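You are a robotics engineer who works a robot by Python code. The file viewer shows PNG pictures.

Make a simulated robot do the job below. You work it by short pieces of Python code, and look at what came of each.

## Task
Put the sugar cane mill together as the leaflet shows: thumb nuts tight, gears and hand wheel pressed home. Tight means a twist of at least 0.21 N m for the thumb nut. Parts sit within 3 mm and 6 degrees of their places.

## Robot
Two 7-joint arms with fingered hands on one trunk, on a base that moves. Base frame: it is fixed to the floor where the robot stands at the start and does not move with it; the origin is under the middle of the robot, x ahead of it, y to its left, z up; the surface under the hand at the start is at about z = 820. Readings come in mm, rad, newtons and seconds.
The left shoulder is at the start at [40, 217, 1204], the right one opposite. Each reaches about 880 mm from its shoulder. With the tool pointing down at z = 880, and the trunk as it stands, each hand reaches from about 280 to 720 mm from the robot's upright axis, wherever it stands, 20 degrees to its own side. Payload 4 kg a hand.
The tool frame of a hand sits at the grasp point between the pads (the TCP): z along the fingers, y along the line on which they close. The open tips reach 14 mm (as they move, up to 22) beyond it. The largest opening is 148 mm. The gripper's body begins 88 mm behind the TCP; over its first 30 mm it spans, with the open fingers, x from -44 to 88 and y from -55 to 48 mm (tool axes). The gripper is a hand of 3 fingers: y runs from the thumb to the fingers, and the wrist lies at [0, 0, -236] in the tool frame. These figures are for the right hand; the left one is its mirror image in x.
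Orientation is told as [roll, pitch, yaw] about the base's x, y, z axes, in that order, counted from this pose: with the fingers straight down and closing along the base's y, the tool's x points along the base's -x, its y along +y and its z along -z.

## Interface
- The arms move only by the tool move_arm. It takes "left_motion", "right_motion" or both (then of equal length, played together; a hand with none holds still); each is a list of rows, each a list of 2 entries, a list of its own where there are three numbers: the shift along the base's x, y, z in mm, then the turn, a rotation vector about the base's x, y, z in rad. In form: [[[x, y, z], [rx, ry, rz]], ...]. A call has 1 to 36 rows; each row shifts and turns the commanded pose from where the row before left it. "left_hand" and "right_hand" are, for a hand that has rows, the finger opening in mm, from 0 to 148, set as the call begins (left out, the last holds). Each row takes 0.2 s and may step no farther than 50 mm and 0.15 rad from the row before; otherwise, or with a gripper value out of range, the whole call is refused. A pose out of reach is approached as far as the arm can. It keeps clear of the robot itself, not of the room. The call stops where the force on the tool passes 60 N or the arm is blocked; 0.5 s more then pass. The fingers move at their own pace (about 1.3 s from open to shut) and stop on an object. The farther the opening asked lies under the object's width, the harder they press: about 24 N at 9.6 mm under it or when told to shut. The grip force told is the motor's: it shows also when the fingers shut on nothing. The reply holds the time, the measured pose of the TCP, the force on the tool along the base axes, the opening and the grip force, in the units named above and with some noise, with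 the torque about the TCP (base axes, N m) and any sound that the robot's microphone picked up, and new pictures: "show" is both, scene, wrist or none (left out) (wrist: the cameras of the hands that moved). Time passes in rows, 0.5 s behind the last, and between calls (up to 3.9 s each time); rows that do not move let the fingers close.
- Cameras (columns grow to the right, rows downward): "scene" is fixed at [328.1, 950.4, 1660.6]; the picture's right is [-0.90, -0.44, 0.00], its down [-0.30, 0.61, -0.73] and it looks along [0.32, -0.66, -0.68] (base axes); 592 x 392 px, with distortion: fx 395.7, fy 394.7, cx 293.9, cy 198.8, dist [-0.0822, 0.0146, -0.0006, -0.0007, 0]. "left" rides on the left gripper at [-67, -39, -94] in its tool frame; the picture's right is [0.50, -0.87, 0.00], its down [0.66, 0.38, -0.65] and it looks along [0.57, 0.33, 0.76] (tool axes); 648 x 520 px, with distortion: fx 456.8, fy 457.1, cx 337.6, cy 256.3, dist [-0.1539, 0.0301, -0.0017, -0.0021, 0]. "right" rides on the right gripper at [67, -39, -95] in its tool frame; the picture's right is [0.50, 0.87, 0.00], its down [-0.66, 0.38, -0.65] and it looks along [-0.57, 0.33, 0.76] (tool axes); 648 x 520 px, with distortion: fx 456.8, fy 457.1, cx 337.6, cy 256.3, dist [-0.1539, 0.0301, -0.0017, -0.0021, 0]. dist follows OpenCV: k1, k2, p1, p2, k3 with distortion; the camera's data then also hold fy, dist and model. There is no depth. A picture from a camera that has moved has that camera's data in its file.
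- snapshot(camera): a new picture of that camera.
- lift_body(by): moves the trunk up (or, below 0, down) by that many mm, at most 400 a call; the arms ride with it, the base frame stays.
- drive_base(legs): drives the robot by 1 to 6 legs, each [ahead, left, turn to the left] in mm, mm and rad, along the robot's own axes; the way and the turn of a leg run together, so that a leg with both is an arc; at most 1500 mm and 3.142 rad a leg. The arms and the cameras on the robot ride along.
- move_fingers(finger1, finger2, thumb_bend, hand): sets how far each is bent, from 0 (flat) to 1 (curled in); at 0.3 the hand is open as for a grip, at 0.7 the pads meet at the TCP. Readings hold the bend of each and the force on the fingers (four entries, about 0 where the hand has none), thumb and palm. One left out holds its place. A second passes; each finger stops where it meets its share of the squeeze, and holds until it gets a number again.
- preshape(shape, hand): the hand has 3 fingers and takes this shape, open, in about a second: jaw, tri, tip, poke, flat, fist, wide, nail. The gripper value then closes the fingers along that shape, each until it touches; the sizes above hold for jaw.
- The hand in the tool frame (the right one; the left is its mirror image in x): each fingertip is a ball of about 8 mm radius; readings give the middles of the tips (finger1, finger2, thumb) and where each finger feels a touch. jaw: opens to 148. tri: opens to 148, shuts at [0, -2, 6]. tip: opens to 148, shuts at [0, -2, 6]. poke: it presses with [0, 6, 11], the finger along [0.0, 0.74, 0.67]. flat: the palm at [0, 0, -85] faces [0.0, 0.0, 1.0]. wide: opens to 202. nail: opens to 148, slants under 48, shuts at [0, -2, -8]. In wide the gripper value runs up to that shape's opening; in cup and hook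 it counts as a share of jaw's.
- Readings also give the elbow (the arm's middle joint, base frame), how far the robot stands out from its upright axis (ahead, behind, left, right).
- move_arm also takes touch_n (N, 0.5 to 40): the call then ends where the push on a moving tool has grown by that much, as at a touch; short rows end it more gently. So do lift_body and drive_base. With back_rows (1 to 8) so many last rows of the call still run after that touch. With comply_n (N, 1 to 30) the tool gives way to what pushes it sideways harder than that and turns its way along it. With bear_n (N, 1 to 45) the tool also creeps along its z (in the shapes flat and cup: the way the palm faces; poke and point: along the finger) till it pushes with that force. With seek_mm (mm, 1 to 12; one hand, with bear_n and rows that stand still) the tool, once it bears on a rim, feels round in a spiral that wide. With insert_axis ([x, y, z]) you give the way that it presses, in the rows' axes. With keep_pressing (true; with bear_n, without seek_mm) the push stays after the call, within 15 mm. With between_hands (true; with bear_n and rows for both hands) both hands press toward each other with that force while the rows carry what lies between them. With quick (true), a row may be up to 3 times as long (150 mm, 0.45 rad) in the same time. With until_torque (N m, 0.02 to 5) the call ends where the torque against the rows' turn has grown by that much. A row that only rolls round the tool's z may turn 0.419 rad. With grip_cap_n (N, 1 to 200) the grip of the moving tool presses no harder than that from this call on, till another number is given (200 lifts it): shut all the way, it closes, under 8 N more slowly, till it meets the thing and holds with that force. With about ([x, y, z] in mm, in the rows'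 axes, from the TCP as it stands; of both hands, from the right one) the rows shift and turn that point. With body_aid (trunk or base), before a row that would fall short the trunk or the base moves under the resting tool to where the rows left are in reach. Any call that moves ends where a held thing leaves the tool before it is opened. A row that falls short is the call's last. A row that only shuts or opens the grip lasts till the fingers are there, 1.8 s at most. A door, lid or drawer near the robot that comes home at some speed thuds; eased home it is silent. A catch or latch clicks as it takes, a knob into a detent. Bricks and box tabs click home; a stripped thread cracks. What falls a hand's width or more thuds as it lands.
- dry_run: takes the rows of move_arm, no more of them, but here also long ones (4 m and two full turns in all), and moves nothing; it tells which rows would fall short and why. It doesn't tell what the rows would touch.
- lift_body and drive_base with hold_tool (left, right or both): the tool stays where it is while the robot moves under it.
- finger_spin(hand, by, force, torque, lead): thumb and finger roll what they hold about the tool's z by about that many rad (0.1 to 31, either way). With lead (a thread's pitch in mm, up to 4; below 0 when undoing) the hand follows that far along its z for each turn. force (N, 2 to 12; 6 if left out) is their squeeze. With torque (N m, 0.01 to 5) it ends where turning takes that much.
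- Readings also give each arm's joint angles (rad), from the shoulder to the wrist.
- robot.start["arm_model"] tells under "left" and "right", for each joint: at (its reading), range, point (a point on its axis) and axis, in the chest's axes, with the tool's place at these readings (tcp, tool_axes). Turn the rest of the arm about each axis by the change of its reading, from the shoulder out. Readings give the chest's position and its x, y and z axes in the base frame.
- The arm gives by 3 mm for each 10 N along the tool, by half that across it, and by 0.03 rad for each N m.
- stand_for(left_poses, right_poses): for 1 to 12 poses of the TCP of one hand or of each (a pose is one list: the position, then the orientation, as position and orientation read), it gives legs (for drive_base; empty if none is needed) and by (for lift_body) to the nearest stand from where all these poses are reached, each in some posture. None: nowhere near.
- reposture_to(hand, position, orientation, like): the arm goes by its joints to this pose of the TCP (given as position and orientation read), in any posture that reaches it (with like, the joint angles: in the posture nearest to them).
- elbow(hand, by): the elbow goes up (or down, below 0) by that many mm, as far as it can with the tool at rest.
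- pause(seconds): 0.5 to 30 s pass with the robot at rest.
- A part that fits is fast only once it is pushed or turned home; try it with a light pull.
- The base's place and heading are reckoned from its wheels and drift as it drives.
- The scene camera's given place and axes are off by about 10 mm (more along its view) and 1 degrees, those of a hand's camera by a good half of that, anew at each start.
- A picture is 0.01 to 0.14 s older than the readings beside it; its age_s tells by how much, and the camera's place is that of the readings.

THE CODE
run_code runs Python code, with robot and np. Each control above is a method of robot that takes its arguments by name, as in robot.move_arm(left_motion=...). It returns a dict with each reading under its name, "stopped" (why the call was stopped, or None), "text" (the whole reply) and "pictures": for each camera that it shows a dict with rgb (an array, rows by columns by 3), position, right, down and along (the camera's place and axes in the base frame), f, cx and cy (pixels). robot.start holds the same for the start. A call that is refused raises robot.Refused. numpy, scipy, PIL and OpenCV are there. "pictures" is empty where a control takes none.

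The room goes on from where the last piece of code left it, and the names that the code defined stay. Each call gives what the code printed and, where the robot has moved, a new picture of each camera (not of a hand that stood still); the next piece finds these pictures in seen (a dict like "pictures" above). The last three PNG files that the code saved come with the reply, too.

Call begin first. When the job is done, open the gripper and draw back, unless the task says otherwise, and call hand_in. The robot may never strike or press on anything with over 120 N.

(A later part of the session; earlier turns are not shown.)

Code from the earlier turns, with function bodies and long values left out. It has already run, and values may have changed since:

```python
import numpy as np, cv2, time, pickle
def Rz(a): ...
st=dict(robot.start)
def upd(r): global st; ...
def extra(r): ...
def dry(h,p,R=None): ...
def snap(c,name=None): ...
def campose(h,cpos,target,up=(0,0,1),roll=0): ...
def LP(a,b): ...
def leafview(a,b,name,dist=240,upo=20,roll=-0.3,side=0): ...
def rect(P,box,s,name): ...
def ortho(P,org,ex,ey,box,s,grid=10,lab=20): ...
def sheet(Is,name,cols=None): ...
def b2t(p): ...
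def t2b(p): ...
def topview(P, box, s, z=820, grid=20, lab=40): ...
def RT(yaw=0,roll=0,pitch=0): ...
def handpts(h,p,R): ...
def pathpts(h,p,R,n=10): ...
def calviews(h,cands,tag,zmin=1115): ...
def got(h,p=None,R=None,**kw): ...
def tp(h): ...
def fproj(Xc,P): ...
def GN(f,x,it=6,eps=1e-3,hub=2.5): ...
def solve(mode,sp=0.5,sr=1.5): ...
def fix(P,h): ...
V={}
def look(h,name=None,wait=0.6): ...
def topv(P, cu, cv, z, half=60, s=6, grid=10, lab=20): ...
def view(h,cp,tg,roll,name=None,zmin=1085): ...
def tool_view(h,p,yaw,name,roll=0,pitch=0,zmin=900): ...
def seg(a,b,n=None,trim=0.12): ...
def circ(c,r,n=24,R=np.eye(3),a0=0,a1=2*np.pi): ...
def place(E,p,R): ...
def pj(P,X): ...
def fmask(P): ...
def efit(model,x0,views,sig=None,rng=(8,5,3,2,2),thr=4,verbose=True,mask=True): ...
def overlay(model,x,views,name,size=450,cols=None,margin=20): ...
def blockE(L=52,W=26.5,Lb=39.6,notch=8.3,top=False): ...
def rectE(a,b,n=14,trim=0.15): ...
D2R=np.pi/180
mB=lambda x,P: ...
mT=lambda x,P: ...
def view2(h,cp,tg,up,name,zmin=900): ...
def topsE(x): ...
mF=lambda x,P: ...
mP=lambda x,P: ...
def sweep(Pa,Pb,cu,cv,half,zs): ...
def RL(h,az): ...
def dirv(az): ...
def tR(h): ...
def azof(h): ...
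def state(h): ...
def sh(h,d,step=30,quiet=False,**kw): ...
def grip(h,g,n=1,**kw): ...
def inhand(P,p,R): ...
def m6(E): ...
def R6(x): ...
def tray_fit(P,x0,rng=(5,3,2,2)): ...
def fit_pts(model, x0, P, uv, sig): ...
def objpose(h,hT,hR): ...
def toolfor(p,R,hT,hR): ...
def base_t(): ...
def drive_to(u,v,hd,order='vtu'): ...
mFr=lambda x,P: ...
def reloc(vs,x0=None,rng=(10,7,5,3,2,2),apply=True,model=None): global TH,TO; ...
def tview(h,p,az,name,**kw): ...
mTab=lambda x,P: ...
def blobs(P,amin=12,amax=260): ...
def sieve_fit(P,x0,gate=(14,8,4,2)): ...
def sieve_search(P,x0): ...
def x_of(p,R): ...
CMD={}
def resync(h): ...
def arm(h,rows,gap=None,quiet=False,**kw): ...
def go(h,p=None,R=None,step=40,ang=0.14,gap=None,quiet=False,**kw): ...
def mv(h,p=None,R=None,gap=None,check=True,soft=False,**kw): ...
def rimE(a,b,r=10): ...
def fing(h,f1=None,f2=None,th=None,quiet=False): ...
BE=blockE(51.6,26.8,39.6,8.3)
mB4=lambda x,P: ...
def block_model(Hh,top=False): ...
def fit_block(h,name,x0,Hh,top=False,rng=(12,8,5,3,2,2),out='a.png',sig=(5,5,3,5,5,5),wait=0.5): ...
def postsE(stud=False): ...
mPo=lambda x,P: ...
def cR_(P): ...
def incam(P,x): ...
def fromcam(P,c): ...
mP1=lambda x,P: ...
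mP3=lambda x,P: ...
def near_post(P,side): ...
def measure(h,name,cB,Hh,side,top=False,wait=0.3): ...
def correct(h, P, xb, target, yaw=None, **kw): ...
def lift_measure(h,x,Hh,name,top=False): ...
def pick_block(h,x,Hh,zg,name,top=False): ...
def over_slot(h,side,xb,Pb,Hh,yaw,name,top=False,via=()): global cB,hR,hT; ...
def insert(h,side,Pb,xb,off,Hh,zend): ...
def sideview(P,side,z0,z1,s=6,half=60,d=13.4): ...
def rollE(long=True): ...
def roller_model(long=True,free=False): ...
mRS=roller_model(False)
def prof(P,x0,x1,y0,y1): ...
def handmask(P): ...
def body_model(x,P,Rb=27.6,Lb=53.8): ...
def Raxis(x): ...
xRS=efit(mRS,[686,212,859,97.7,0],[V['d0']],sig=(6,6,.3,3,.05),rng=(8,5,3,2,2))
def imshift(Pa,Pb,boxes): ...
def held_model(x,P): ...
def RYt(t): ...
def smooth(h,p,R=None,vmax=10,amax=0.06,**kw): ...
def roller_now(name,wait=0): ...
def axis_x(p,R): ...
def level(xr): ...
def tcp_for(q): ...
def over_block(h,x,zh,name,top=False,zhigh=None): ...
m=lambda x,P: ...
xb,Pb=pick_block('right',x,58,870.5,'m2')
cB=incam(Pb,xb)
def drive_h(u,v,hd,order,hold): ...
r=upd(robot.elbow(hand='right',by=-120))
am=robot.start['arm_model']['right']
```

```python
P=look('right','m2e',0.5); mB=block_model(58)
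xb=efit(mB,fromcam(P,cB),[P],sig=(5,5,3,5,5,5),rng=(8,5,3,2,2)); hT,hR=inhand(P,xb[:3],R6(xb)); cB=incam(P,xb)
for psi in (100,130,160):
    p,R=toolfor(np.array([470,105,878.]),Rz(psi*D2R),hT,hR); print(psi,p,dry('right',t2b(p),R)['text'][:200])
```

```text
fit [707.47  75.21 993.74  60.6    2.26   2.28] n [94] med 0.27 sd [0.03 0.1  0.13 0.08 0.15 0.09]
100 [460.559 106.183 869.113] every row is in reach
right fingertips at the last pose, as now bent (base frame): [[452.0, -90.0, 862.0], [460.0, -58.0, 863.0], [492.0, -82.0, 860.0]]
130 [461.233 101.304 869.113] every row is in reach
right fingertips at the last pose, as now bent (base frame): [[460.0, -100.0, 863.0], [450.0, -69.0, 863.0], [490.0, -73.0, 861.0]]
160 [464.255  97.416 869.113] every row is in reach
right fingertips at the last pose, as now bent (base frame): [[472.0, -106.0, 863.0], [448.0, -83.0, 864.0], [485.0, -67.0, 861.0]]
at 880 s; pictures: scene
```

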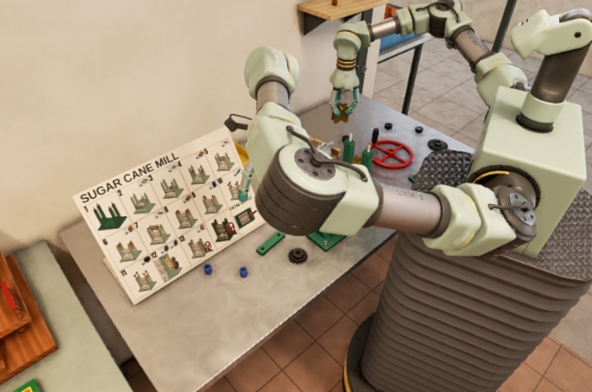

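```python
p,R=toolfor(np.array([475,100,878.]),Rz(130*D2R),hT,hR)
smooth('right',p+[0,0,100],R,vmax=22,amax=0.1); state('right')
smooth('right',p+[0,0,10],R,vmax=12); state('right')
r=sh('right',[0,0,-14],step=1.5,touch_n=5); print(r['stopped'])
fing('right',th=0.64); fing('right',0.56,0.56,0.56)
sh('right',[0,0,55],step=10,touch_n=5)
P=look('right','m2f',0.5); m=lambda x,P: place(BE,x[:3],Rz(x[3]*D2R))
xm2=efit(m,[475,100,878,130],[P],sig=[5,5,0.3,5],rng=(14,8,5,3,2)); overlay(m,xm2,[P],'b.png',600,margin=60)
mv('right',(520,-60,1110),RL('right',120),step=30); state('right')
```

```text
r T [464.2  95.9 969.3] az 159.0 z [ 0.037  0.026 -0.999] F [ 0.7 -0.1 -5.9] M [-0.06  0.03 -0.01] gap 25.6 grip 17.8 ff [8.4, 9.2, 0.0, 0.0, 17.6, 0.0] r [20.7 20.2 26. ] q [-0.85  2.22  0.66  2.5  -1.94  1.24  0.72] elb [ 456. -160. 1338.]
r T [466.2  96.7 880.6] az 158.9 z [ 0.038  0.027 -0.999] F [-0.1  0.1 -4.7] M [-0.02  0.04  0.03] gap 25.6 grip 18.0 ff [8.4, 9.2, 0.0, 0.0, 17.8, 0.0] r [20.7 20.2 26. ] q [-1.1   2.31  0.53  2.45 -2.26  1.04  1.  ] elb [ 495. -120. 1297.]
r T [465.2  96.6 870.2] az 158.9 z [ 0.038  0.027 -0.999] F [ 0.5 -0.4 -4. ] M [-0.03 -0.02  0.  ] gap 25.5 grip 17.7 ff [8.5, 9.2, 0.0, 0.1, 17.9, 0.1] r [20.7 20.2 26. ] q [-1.13  2.32  0.53  2.44 -2.29  1.04  1.01] elb [ 498. -116. 1292.]
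    {'right_touch': [[17.2, 4.9, 6.5], [-16.5, 6.9, 7.3], [0.8, -22.6, 9.7]], 'stops so far': 1, 'stopped in row 9 (right hand)': "the force on the tool changed by as much as was asked; the commanded pose now lies on the row's line, as far along as the tool got"}
stopped in row 9 (right hand): the force on the tool changed by as much as was asked; the commanded pose now lies on the row's line, as far along as the tool got
r T [466.9  96.9 873.2] az 158.8 z [ 0.042  0.029 -0.999] F [0.7 1.6 2.4] M [ 0.01 -0.05 -0.03] gap 28.1 grip 4.8 ff [2.2, 1.2, 0.0, 0.0, 5.0, 0.0] r [22.7 18.6 26.1] q [-1.13  2.32  0.53  2.44 -2.29  1.04  1.01] elb [ 499. -118. 1293.]
   bend [0.62, 0.64, 0.66] tips [[18.0, 13.8, 7.3], [-12.9, 13.4, 5.1], [0.0, -26.1, 11.4]] [[17.3, 6.0, 7.5], [-12.4, 7.6, 5.5], [-0.2, -20.0, 11.0]]
r T [465.   95.7 872.2] az 158.8 z [ 0.041  0.028 -0.999] F [ 0.4 -0.   0.2] M [-0.05  0.01 -0.01] gap 45.1 grip 0.1 ff [0.0, 0.0, 0.0, 0.0, 0.1, 0.0] r [34.4 35.1 34.9] q [-1.13  2.32  0.53  2.44 -2.29  1.04  1.01] elb [ 498. -120. 1291.]
   bend [0.56, 0.56, 0.56] tips [[29.7, 17.4, 6.2], [-29.5, 19.0, 6.0], [-0.1, -34.9, 6.3]] None
r T [464.6  95.1 927. ] az 158.8 z [ 0.041  0.028 -0.999] F [-0.8  0.   0.6] M [-0.01 -0.01  0.03] gap 44.1 grip 0.1 ff [0.0, 0.0, 0.0, 0.0, 0.0, 0.0] r [34.4 33.9 34. ] q [-0.94  2.3   0.53  2.49 -2.09  1.07  0.89] elb [ 476. -132. 1334.]
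    {'stops so far': 1}
fit [472.74 101.92 878.39 131.53] n [45] med 0.46 sd [0.13 0.08 0.24 0.18]
r T [ 520.1  -60.6 1111.1] az 120.2 z [ 0.003  0.002 -1.   ] F [-0.1  1.   0.3] M [ 0.    0.02 -0.01] gap 44.1 grip 0.0 ff [0.0, 0.0, 0.1, 0.0, 0.0, 0.0] r [34.4 33.9 34. ] q [ 0.03  2.03  0.1   2.11 -1.64  1.73  0.33] elb [ 316. -257. 1371.]
at 897 s; pictures: scene, right, b.png
```

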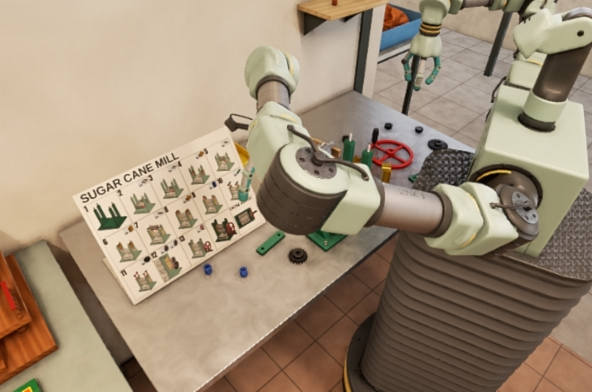

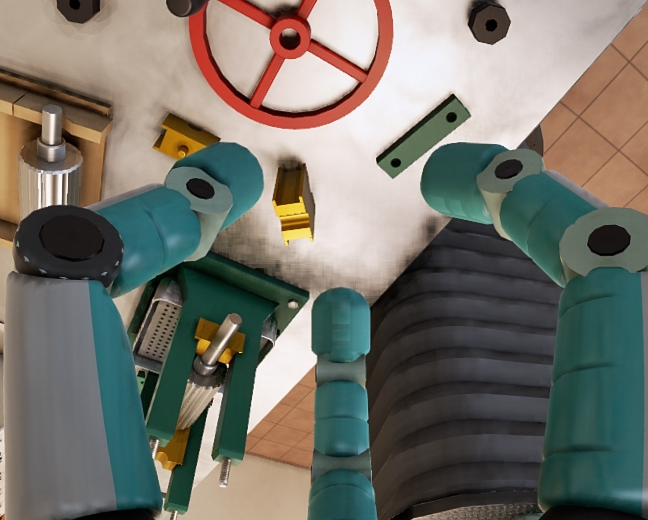

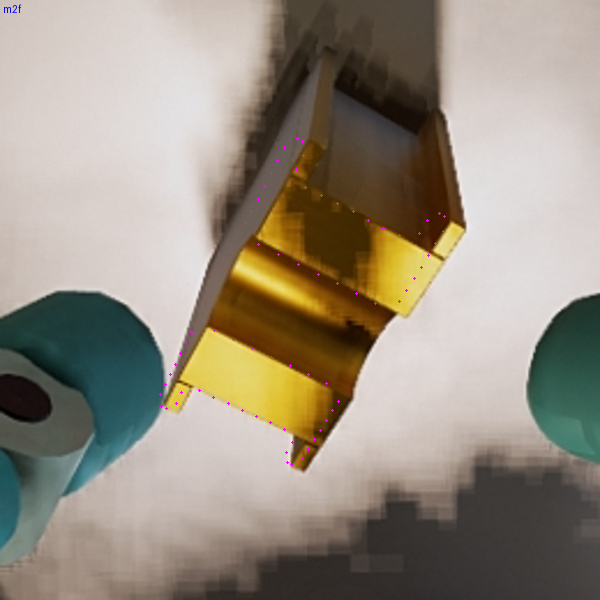

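```python
r=upd(robot.reposture_to(hand='right',position=list(st['right_position']),orientation=list(st['right_orientation']),like=[2.0,1.3,-1.8,2.1,-1.9,2.0,0.3])); print(r['stopped']); resync('right'); state('right')
mv('left',(430,700,1130),step=35)
grip('right',148,2)
P=view2('right',(470,330,1290),(480,346,850),(-1,-0.6,0),'top7',zmin=1080); state('right')
x=reloc([P]); print(x)
```

```text
None
r T [ 519.8  -60.1 1110.7] az 120.1 z [-0.     0.002 -1.   ] F [-0.4 -0.9 -0.2] M [ 0.01 -0.01  0.01] gap 44.1 grip 0.2 ff [0.0, 0.0, 0.0, 0.1, 0.1, 0.0] r [34.4 33.9 34. ] q [ 2.12  1.45 -1.67  2.12 -2.22  2.46  0.1 ] elb [ 363. -274. 1249.]
r T [ 519.9  -59.7 1110.9] az 120.1 z [-0.     0.002 -1.   ] F [-0.2 -0.1  0.6] M [ 0.02 -0.   -0.01] gap 147.7 grip 0.0 ff [0.0, 0.0, 0.0, 0.0, 0.0, 0.1] r [82.4 82.  81.5] q [ 2.12  1.45 -1.67  2.12 -2.22  2.46  0.1 ] elb [ 362. -273. 1247.]
    {'left_mean force': [0.08, 0.08, 0.01], 'right_mean force': [0.05, 0.09, 0.23], 'stops so far': 1}
top7 tcp [ 470.  333. 1167.] wrist [ 598.  406. 1352.] zmin 1104
r T [ 471.5  333.6 1167.7] az 32.2 z [-0.542 -0.312 -0.78 ] F [ 0.5 -0.5 -0.6] M [-0.    0.01  0.01] gap 147.7 grip 0.0 ff [0.1, 0.1, 0.0, 0.0, 0.0, 0.0] r [82.4 82.  81.5] q [ 1.99  0.13 -1.85  1.21 -1.64  2.59  1.93] elb [ 503.  141. 1351.]
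fit [481.21 344.47   0.82  -0.23] n [142] med 0.24 sd [0.04 0.06 0.15 0.03]
TH -22.369837293134424 TO [0.388 0.126 0.   ]
[481.21  344.466   0.817  -0.235]
at 911 s; pictures: scene, right, left, a.png
```

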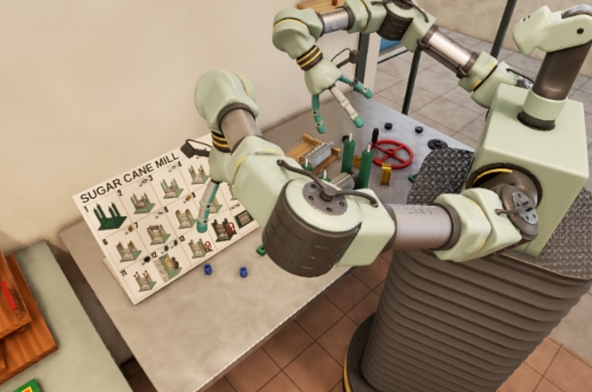

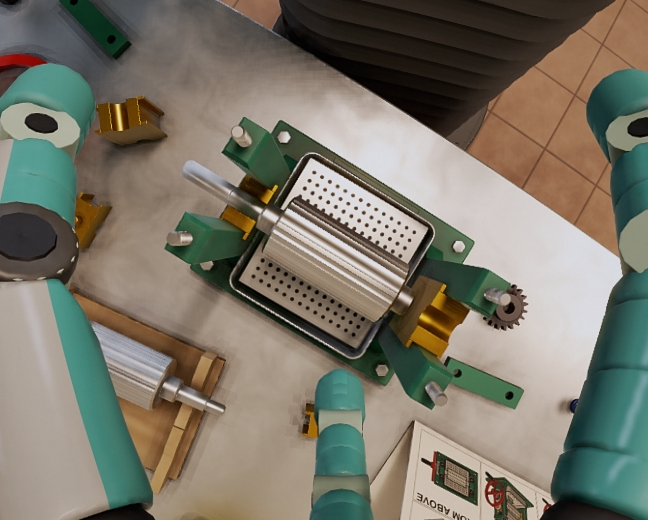

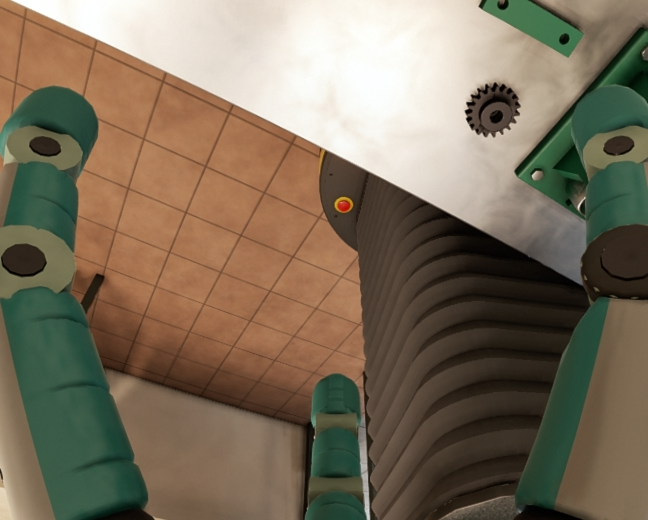

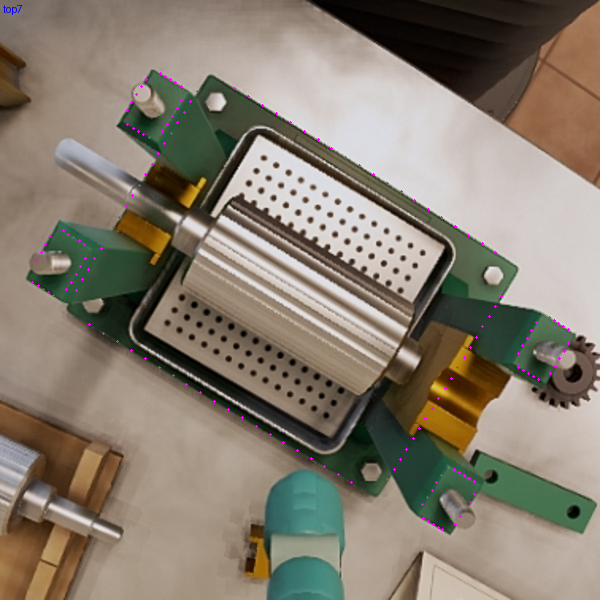

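```python
resync('right'); resync('left')
mv('right',(480,120,1150),RT(100*D2R),step=35,ang=0.14); state('right')
x=over_block('right',[470.5,100,878,130],925,'m2g',zhigh=1000); print(x)
```

```text
r T [ 479.   118.3 1148. ] az 130.1 z [-0.002 -0.    -1.   ] F [-0.1  0.1  0.1] M [0.02 0.01 0.  ] gap 147.7 grip 0.0 ff [0.0, 0.0, 0.0, 0.0, 0.1, 0.0] r [82.4 82.  81.5] q [ 2.17  0.97 -1.66  2.22 -1.76  2.08  0.73] elb [ 457. -158. 1340.]
r T [459.2  90.9 924.4] az 159.8 z [-0.001 -0.005 -1.   ] F [0.2 0.4 0.7] M [-0.01  0.04 -0.01] gap 45.4 grip 0.0 ff [0.0, 0.0, 0.1, 0.0, 0.1, 0.0] r [19.3 19.6 48.6] q [ 1.69  1.08 -1.92  2.47 -2.23  1.65  0.55] elb [ 473. -182. 1220.]
fit [471.94 102.86 878.98 130.36] n [72] med 0.25 sd [0.09 0.06 0.19 0.11]
[471.937 102.863 878.979 130.355]
at 919 s; pictures: scene, right, a.png
```

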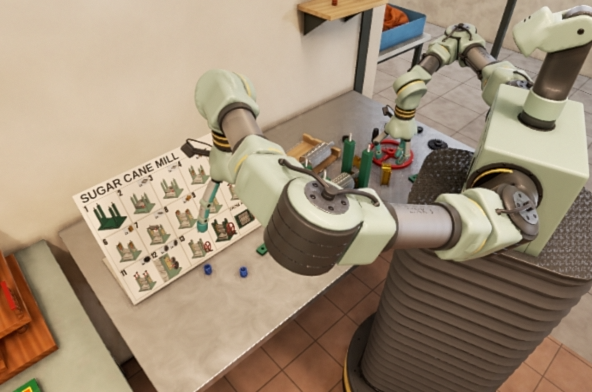

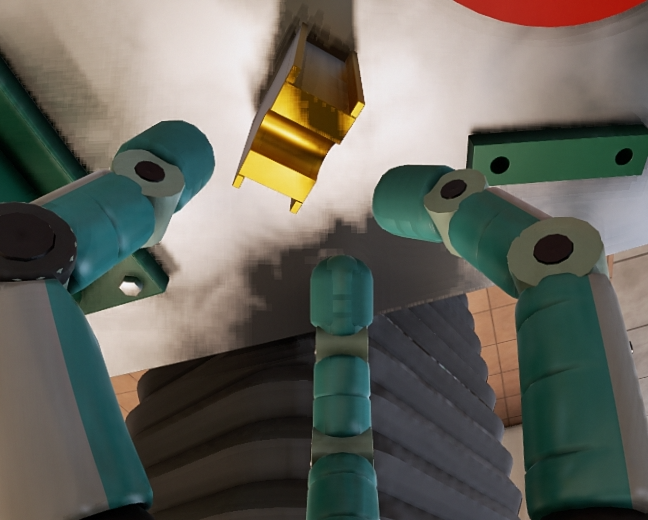

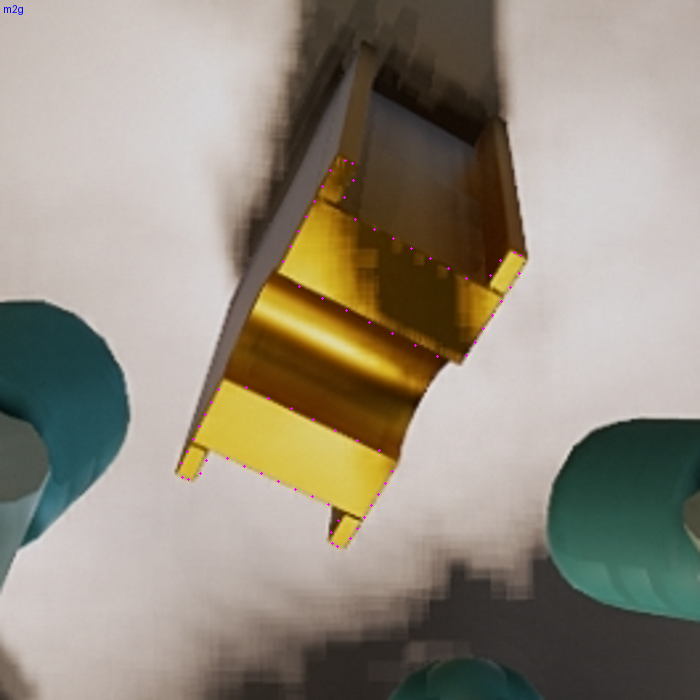

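```python
xb,Pb=pick_block('right',x,58,870,'m2h'); print(xb)
Pb,xb,off=over_slot('right','R',xb,Pb,58,180,'m2i',via=[(485,110,960),(490,130,1130)]); print(xb, st['right_fingertips'])
```

```text
r T [461.1  94.1 870.1] az 160.3 z [-0.    -0.001 -1.   ] F [-0.  -0.2  0.5] M [0.01 0.02 0.03] gap 45.4 grip 0.0 ff [0.0, 0.1, 0.0, 0.1, 0.0, 0.1] r [19.3 19.6 48.6] q [ 1.56  1.05 -2.    2.42 -2.36  1.54  0.61] elb [ 479. -174. 1193.]
r T [461.9  95.2 870. ] az 160.3 z [-0.    -0.001 -1.   ] F [ 0.1 -0.1 -0.1] M [ 0.03 -0.06  0.01] gap 25.8 grip 19.1 ff [9.7, 9.4, 0.1, 0.0, 18.9, 0.0] r [20.8 22.3 22.6] q [ 1.56  1.05 -2.    2.41 -2.36  1.54  0.61] elb [ 478. -169. 1194.]
   bend [0.63, 0.63, 0.65] tips [[15.8, 13.6, 5.8], [-17.4, 13.9, 6.0], [0.6, -22.6, 10.1]] [[16.0, 9.5, 5.2], [-17.0, 8.4, 5.2], [-0.2, -18.1, 10.2]]
fit [466.08  97.52 879.06 130.34  -0.06  -0.35] n [93] med 0.45 sd [0.1  0.05 0.13 0.08 0.08 0.17]
fit [467.05  97.53 893.34 130.82  -0.91   0.54] n [92] med 0.27 sd [0.1  0.05 0.13 0.08 0.09 0.17]
r T [461.2  94.4 884.5] az 160.3 z [-0.001  0.    -1.   ] F [ 0.1  0.  -5.2] M [-0.02  0.03  0.01] gap 25.7 grip 19.0 ff [9.1, 10.1, 0.0, 0.1, 19.4, 0.0] r [21.9 20.1 23.4] q [ 1.6   1.06 -1.98  2.43 -2.32  1.57  0.59] elb [ 478. -175. 1202.]
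[[17.5, 13.1, 6.9], [-15.7, 12.5, 5.8], [0.5, -23.4, 9.2]]
[467.049  97.53  893.342 130.822  -0.912   0.538]
r T [ 477.3  253.8 1112.5] az -150.5 z [-0.011  0.018 -1.   ] F [ 0.3 -0.9 -4.9] M [-0.02  0.03 -0.01] gap 26.3 grip 18.9 ff [9.2, 10.0, 0.1, 0.0, 19.3, 0.0] r [21.9 20.1 23.4] q [ 2.01  0.6  -1.65  2.09 -1.75  1.84 -0.33] elb [ 514.  -29. 1349.]
fit [ 479.75  261.35 1121.86 -179.95   -0.89   -0.24] n [88] med 0.25 sd [0.09 0.05 0.13 0.08 0.14 0.13]
fit [ 513.56  260.95 1035.12] n [32] med 0.27 sd [0.07 0.08 0.28]
bottom rel slot [   0.03   -0.5  1063.65] yaw 0.05 tilt [-0.89 -0.24] cam off [-0.44  0.15  0.22]
r T [ 477.3  254.7 1088.9] az -150.6 z [-0.014  0.039 -0.999] F [-0.1 -0.  -5.1] M [-0.01  0.02  0.02] gap 26.3 grip 19.3 ff [9.2, 10.1, 0.0, 0.0, 19.3, 0.0] r [21.9 20.1 23.4] q [ 1.96  0.62 -1.66  2.13 -1.79  1.79 -0.28] elb [ 519.  -33. 1328.]
fit [ 479.01  260.59 1096.99 -179.97   -0.17    0.05] n [89] med 0.24 sd [0.09 0.05 0.13 0.08 0.12 0.12]
fit [ 513.66  261.11 1035.06] n [30] med 0.12 sd [0.07 0.07 0.26]
bottom rel slot [  -1.1    -0.7  1038.83] yaw 0.03 tilt [-0.17  0.05] cam off [-0.34  0.31  0.16]
[ 479.01   260.589 1096.986 -179.97    -0.175    0.046] [[17.5, 13.1, 6.9], [-15.7, 12.5, 5.8], [0.5, -23.4, 9.2]]
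at 934 s; pictures: scene, right, b.png, a.png
```

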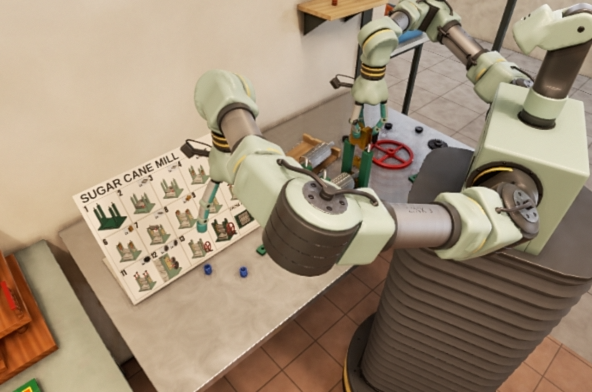

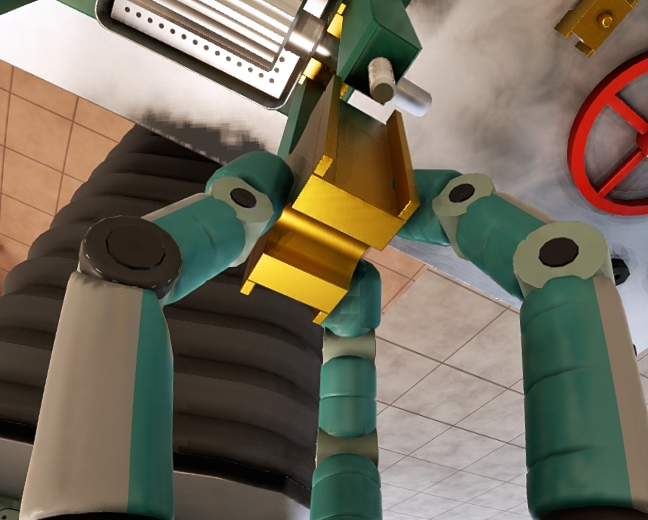

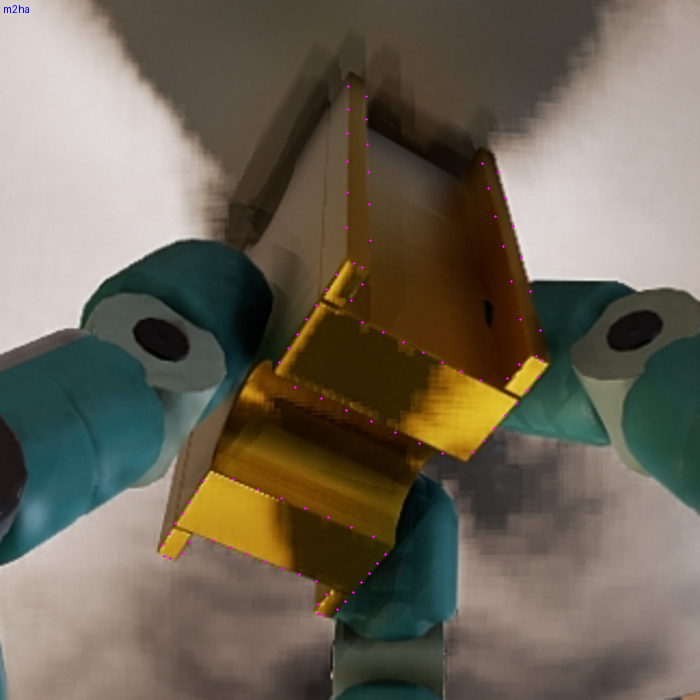

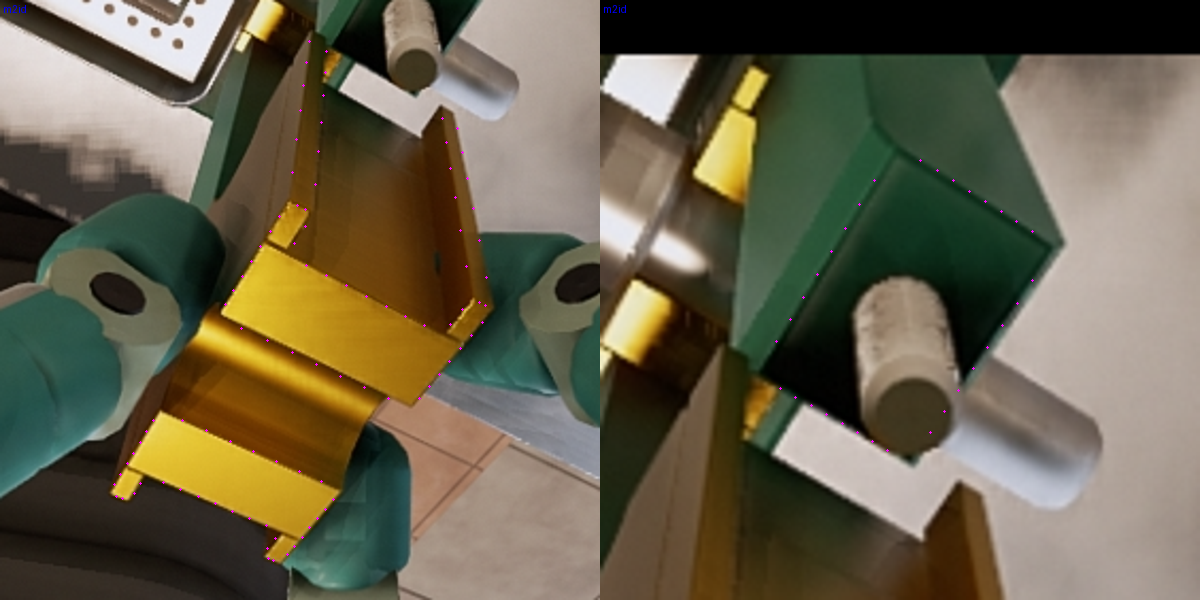

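```python
r=insert('right','R',Pb,xb,off,58,979); print(r['stopped'])
if not r['stopped']:
    r=sh('right',[0,0,974-tp('right')[2]-0.5],step=0.75,touch_n=5); upd(robot.pause(seconds=0.6)); state('right')
```

```text
r T [ 478.4  254.2 1068.1] az -150.6 z [-0.014  0.041 -0.999] F [ 1.1  0.7 -4.2] M [ 0.02 -0.01 -0.01] gap 26.3 grip 19.5 ff [9.1, 9.9, 0.1, 0.1, 19.9, 0.1] r [21.9 20.1 23.4] q [ 1.92  0.62 -1.67  2.15 -1.83  1.76 -0.25] elb [ 526.  -32. 1317.]
    {'right_touch': [[16.6, 7.1, 6.9], [-16.0, 6.6, 6.9], [0.0, -20.0, 9.1]], 'stops so far': 1}
r T [478.1 253.2 977.2] az -150.6 z [-0.014  0.041 -0.999] F [-0.   0.3 -4.5] M [-0.01 -0.   -0.02] gap 26.3 grip 19.7 ff [9.2, 10.1, 0.0, 0.1, 20.0, 0.0] r [21.9 20.1 23.4] q [ 1.74  0.61 -1.77  2.2  -2.02  1.64 -0.14] elb [ 539.  -26. 1259.]
    {'right_touch': [[15.9, 7.3, 5.4], [-15.8, 6.7, 6.8], [0.1, -19.3, 9.9]], 'stops so far': 1}
None
r T [478.  254.  975.1] az -150.6 z [-0.014  0.039 -0.999] F [-0.3  0.9 -4.6] M [-0.01 -0.   -0.02] gap 26.3 grip 20.0 ff [9.4, 10.5, 0.0, 0.0, 19.9, 0.0] r [21.9 20.1 23.4] q [ 1.73  0.61 -1.77  2.2  -2.02  1.63 -0.14] elb [ 540.  -26. 1254.]
    {'right_touch': [[15.8, 6.3, 6.2], [-15.1, 7.1, 6.7], [-0.3, -20.4, 10.2]], 'stops so far': 1, 'stopped in row 5 (right hand)': "the force on the tool changed by as much as was asked; the commanded pose now lies on the row's line, as far along as the tool got"}
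r T [478.1 254.1 975.2] az -150.6 z [-0.014  0.039 -0.999] F [ 0.2  0.5 -4.1] M [-0.03  0.01  0.  ] gap 26.3 grip 20.0 ff [9.4, 10.5, 0.1, 0.0, 19.9, 0.0] r [20.7 20.1 23.4] q [ 1.73  0.61 -1.77  2.2  -2.02  1.63 -0.14] elb [ 541.  -26. 1258.]
at 946 s; pictures: scene, right
```

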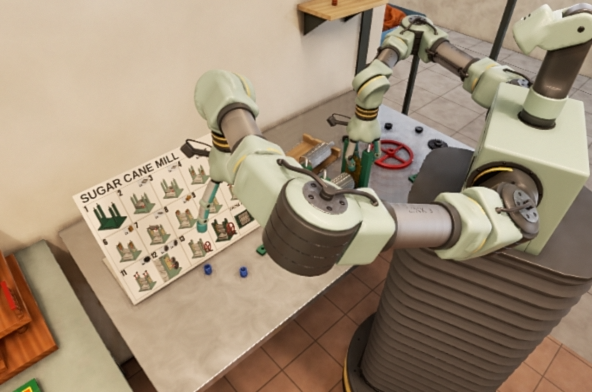

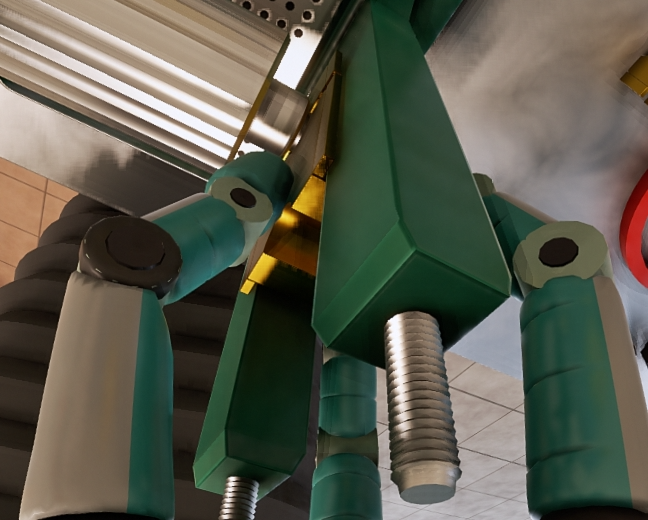

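```python
fing('right',th=0.64); fing('right',0.56,0.56,0.56)
r=sh('right',[0,0,115],step=8,touch_n=6); print(r['stopped'])
mv('right',(480,110,1110),RL('right',150),gap=148,step=30,ang=0.14)
mv('right',(480,110,1010),RL('right',90),step=30,ang=0.14); P=look('right','m2s',0.8)
sideview(P,'R',880,1060,5).save('a.png')
print(xRS); 
```

```text
r T [476.6 255.9 976.9] az -150.6 z [-0.014  0.035 -0.999] F [-0.8  0.9 -1.9] M [-0.06 -0.02 -0.04] gap 27.3 grip 7.7 ff [3.3, 4.4, 0.0, 0.0, 7.5, 0.1] r [21.3 21.2 23.4] q [ 1.73  0.61 -1.77  2.19 -2.02  1.64 -0.14] elb [ 540.  -24. 1258.]
   bend [0.62, 0.63, 0.65] tips [[16.7, 13.3, 6.2], [-15.0, 15.0, 7.6], [0.5, -23.4, 9.2]] [[17.1, 7.3, 5.6], [-15.3, 9.0, 6.7], [0.0, -19.5, 10.3]]
r T [478.6 253.4 974.4] az -150.6 z [-0.014  0.035 -0.999] F [ 0.  -0.1  1.1] M [ 0.    0.   -0.01] gap 44.6 grip 0.0 ff [0.0, 0.1, 0.0, 0.0, 0.1, 0.1] r [34.1 34.  34. ] q [ 1.73  0.61 -1.77  2.19 -2.02  1.64 -0.14] elb [ 541.  -25. 1256.]
   bend [0.56, 0.56, 0.56] tips [[29.8, 16.5, 6.0], [-29.1, 17.6, 5.7], [-0.3, -34.0, 5.7]] None
r T [ 478.5  255.9 1091.6] az -150.6 z [-0.012  0.035 -0.999] F [0.3 0.  0.3] M [0.02 0.01 0.01] gap 44.4 grip 0.0 ff [0.0, 0.0, 0.0, 0.1, 0.1, 0.0] r [34.1 34.  34. ] q [ 1.96  0.61 -1.65  2.12 -1.79  1.8  -0.29] elb [ 521.  -35. 1329.]
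    {'stops so far': 1}
None
[686.142 215.681 858.768  98.084  -0.013]
at 960 s; pictures: scene, right, a.png
```

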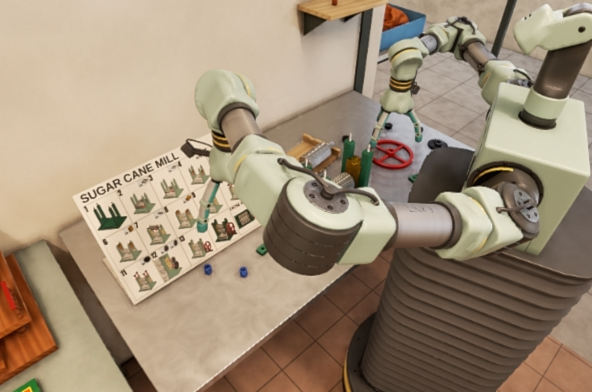

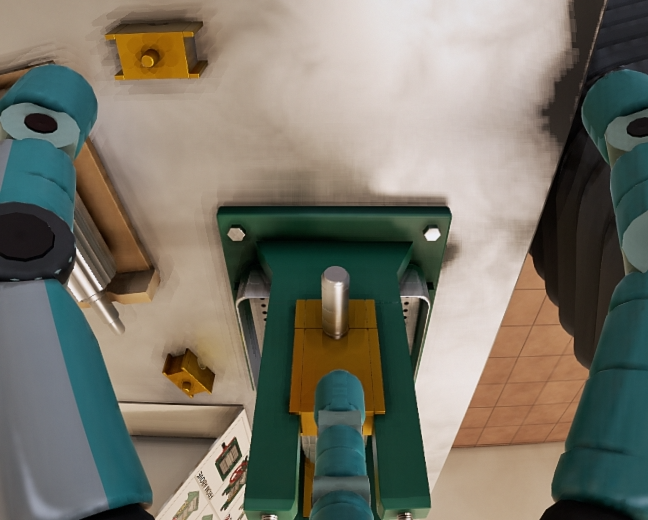

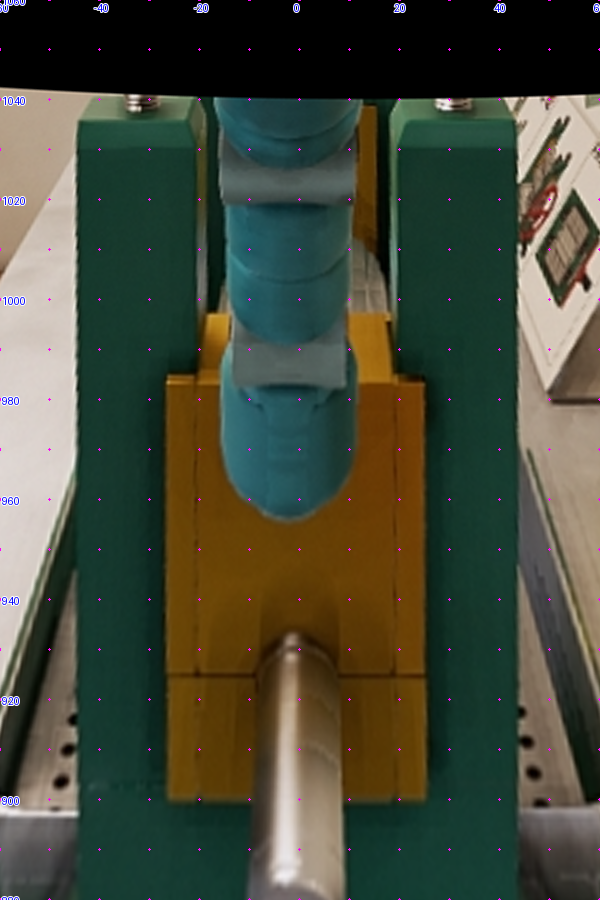

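```python
psi=98.0; c=np.array([686.1,215.7,858.8])
mv('right',(600,130,1020),RT(psi*D2R),step=30)
mv('right',np.r_[(c+21*dirv(psi+90))[:2],1000],step=30); P1=look('right','rs_a',0.6)
fing('right',0.56,0.56,0.40,quiet=True)
mv('right',np.r_[(c+21*dirv(psi+90))[:2],925],step=20); state('right'); P2=look('right','rs_b',0.6)
xRS=efit(mRS,xRS,[P1,P2],sig=(5,5,2,2,1),rng=(12,8,5,3,2,2)); overlay(mRS,xRS,[P1,P2],'a.png',600); print(xRS)
```

```text
r T [663.9 211.4 925. ] az 128.1 z [ 0.002  0.002 -1.   ] F [-0.1  0.1 -0.2] M [-0.    0.01  0.02] gap 70.6 grip 0.1 ff [0.0, 0.0, 0.0, 0.1, 0.1, 0.1] r [34.9 33.5 63.4] q [ 1.58  0.65 -1.74  1.54 -2.08  1.68  0.58] elb [ 538.  -39. 1211.]
fit [685.63 214.55 859.95  97.52  -0.76] n [60, 73] med 0.64 sd [0.07 0.1  0.22 0.05 0.12]
[685.633 214.548 859.951  97.52   -0.76 ]
at 967 s; pictures: scene, right, a.png
```

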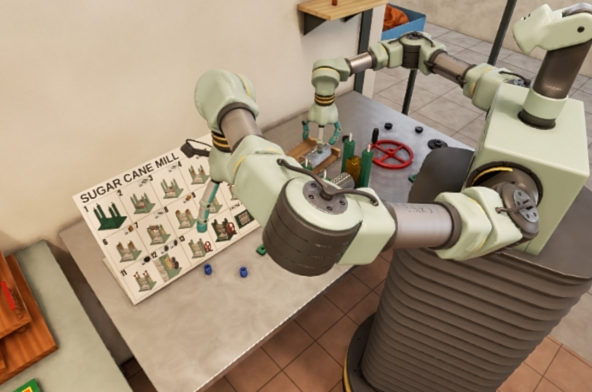

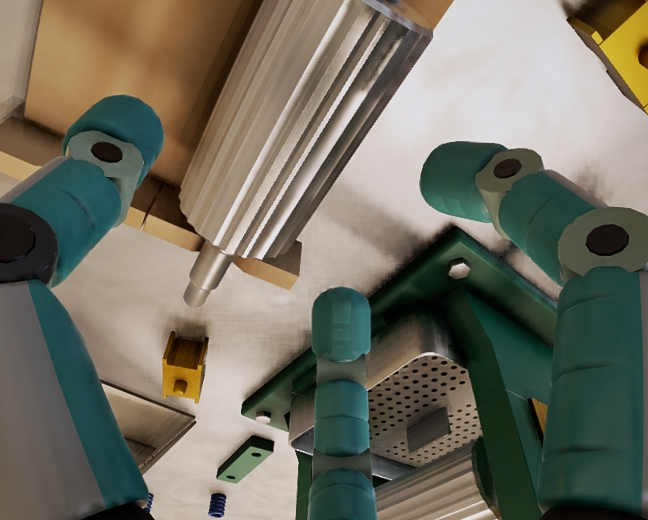

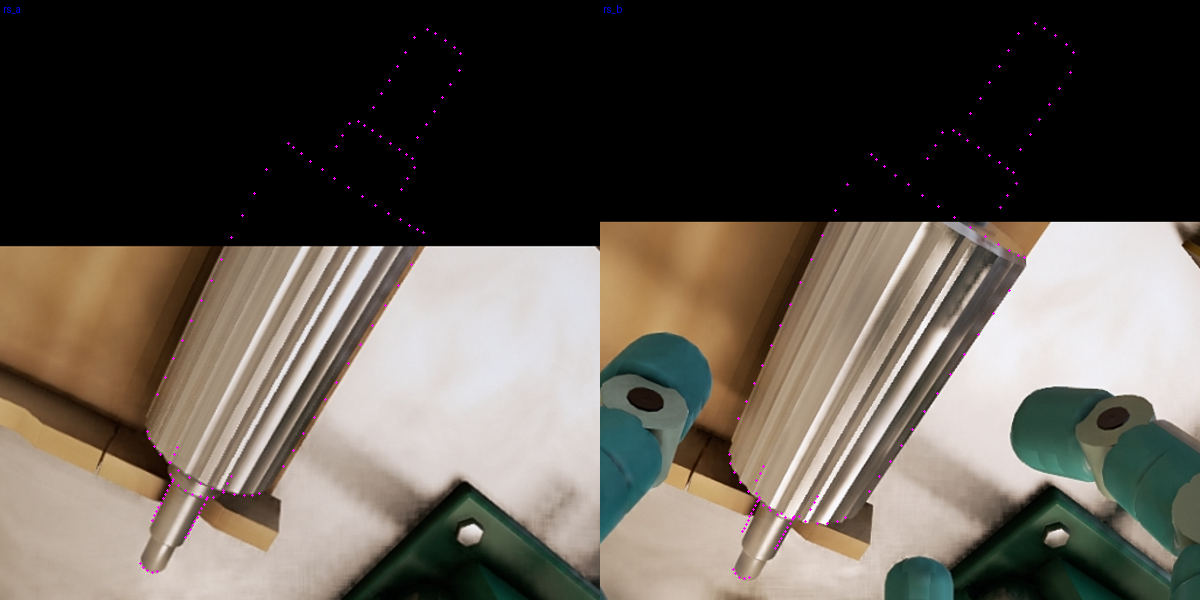

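```python
psi=97.8; c=np.array([686.0,215.2,859.0])+1.2*dirv(psi)
q=c+21*dirv(psi+90)
mv('right',np.r_[q[:2],895],RT(psi*D2R),step=12)
r=mv('right',np.r_[q[:2],850],step=4,touch_n=4,soft=True); state('right'); print(r['stopped'])
if not r['stopped']:
    sh('right',7*dirv(psi-90),step=2)
    fing('right',th=0.62); fing('right',th=0.68); upd(robot.pause(seconds=0.6)); state('right')
    P=look('right','rs_c',0.5)
```

```text
r T [666.3 214.4 850.2] az 127.9 z [-0.001  0.001 -1.   ] F [ 0.2 -0.  -0.8] M [-0.02 -0.01 -0.02] gap 70.6 grip 0.1 ff [0.0, 0.0, 0.0, 0.0, 0.0, 0.0] r [34.9 33.5 63.4] q [ 1.43  0.62 -1.74  1.47 -2.12  1.56  0.62] elb [ 537.  -29. 1166.]
None
r T [671.7 215.4 850.8] az 127.9 z [-0.001  0.001 -1.   ] F [-2.2 -0.7  0.3] M [ 0.   -0.01  0.03] gap 70.8 grip 0.2 ff [0.8, 0.9, 0.0, 0.1, 0.1, 0.0] r [33.3 34.7 63.4] q [ 1.43  0.61 -1.74  1.44 -2.11  1.56  0.59] elb [ 539.  -25. 1160.]
    {'right_touch': [[29.0, 11.3, 2.8], [-30.4, 11.2, 2.1], None], 'stops so far': 1}
r T [673.9 215.8 851.7] az 128.1 z [ 0.004  0.004 -1.   ] F [ 3.3  0.8 -0.5] M [0.   0.   0.01] gap 51.6 grip 12.3 ff [5.0, 5.9, 0.0, 0.0, 13.9, 0.0] r [36.1 34.6 40.5] q [ 1.43  0.61 -1.74  1.43 -2.11  1.55  0.59] elb [ 541.  -24. 1166.]
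   bend [0.55, 0.55, 0.56] tips [[30.2, 19.7, 6.8], [-28.6, 19.5, 7.5], [-0.1, -40.5, 8.4]] [[31.7, 15.0, 3.8], [-31.4, 16.6, 3.0], [0.5, -36.4, 0.5]]
r T [671.5 215.1 850.7] az 128.1 z [ 0.003  0.003 -1.   ] F [ 0.1 -0.6  0.6] M [-0.01 -0.04  0.02] gap 52.0 grip 18.0 ff [9.0, 9.4, 0.0, 0.0, 18.9, 0.1] r [35.2 33.8 42.8] q [ 1.43  0.61 -1.74  1.44 -2.11  1.56  0.59] elb [ 541.  -24. 1166.]
   bend [0.56, 0.56, 0.58] tips [[31.0, 16.7, 5.4], [-29.5, 16.6, 6.6], [0.1, -42.8, 10.8]] [[31.4, 11.8, 1.9], [-30.7, 12.4, 2.5], [0.4, -40.6, -1.7]]
r T [671.6 215.2 850.7] az 128.1 z [ 0.003  0.003 -1.   ] F [-1.5  0.   2.1] M [ 0.   -0.01  0.04] gap 52.0 grip 18.6 ff [9.1, 9.7, 0.1, 0.0, 18.5, 0.0] r [35.2 33.8 42.8] q [ 1.43  0.61 -1.74  1.44 -2.11  1.56  0.59] elb [ 541.  -24. 1166.]
at 976 s; pictures: scene, right
```

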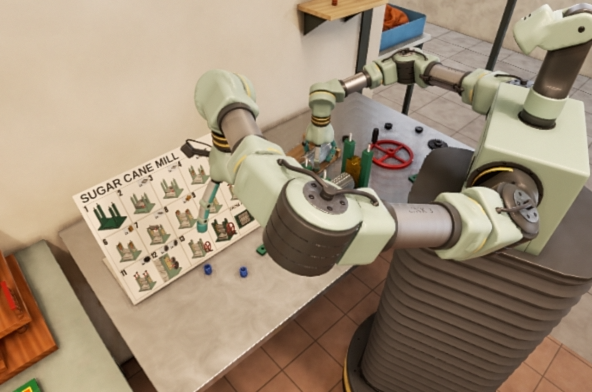

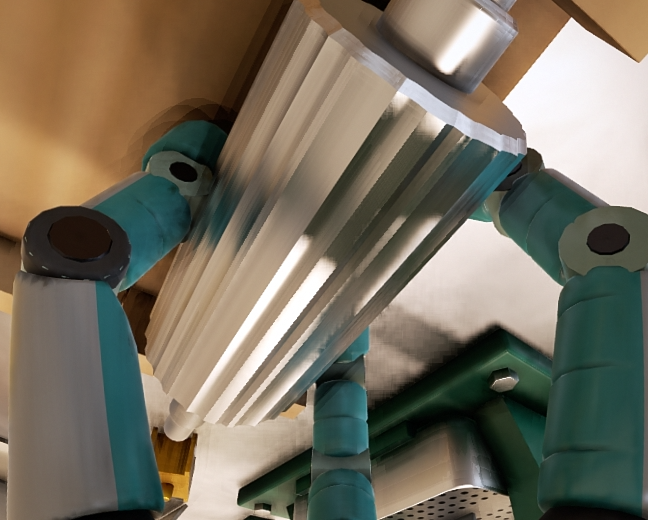

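```python
P=V['rs_c']; x0=efit(held_model,[686,215.2,859,97.8+180,0],[P],sig=(3,3,2,2,1),rng=(8,5,3,2,2),mask=False)
cRo=((x0[:3]-P['position'])@cR_(P),cR_(P).T@Raxis(x0))
smooth('right',b2t(CMD['right'][0])+[0,0,18],vmax=4); state('right')
P1,x1,c1=roller_now('rs_d',0.8); print(st['right_fingertips'])
P2,x2,c2=roller_now('rs_e',4); state('right'); print(st['right_fingertips'],st.get('right_touch'))
sheet(overlay(held_model,x0,[P],None,600)+overlay(held_model,x2,[P2],None,600),'a.png')
```

```text
fit [684.5  214.73 859.59 278.99   0.62] n [165] med 0.49 sd [0.03 0.04 0.04 0.03 0.05]
r T [671.3 214.1 868.3] az 127.9 z [-0.003  0.002 -1.   ] F [ -1.    0.1 -11.4] M [-0.    0.14 -0.01] gap 52.6 grip 19.1 ff [9.6, 10.1, 0.0, 0.1, 18.7, 0.0] r [34.4 34.4 43.7] q [ 1.47  0.62 -1.74  1.46 -2.1   1.59  0.59] elb [ 541.  -30. 1174.]
roller [685.67 215.37 875.39 -81.42   0.54] in-cam shift [-0.55 -0.65  0.52] ff [9.6, 10.1, 0.1, 0.0, 18.7, 0.0]
[[30.5, 16.0, 6.0], [-30.1, 16.6, 7.8], [-0.1, -43.7, 11.5]]
roller [686.43 214.59 875.53 -81.36   0.74] in-cam shift [-0.48 -0.7   0.57] ff [9.8, 10.0, 0.1, 0.0, 18.6, 0.1]
r T [671.4 214.3 868.4] az 128.0 z [ 0.001 -0.001 -1.   ] F [  0.3   0.3 -11.2] M [ 0.01  0.14 -0.02] gap 52.6 grip 19.3 ff [9.8, 10.0, 0.1, 0.0, 18.6, 0.1] r [34.4 34.4 43.7] q [ 1.47  0.62 -1.74  1.46 -2.11  1.59  0.59] elb [ 541.  -30. 1174.]
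[[30.5, 16.0, 6.0], [-30.1, 16.6, 7.8], [-0.1, -43.7, 11.5]] [[30.0, 11.6, 2.5], [-30.7, 11.5, 2.5], [0.2, -41.0, -0.9]]
at 982 s; pictures: scene, right, a.png
```

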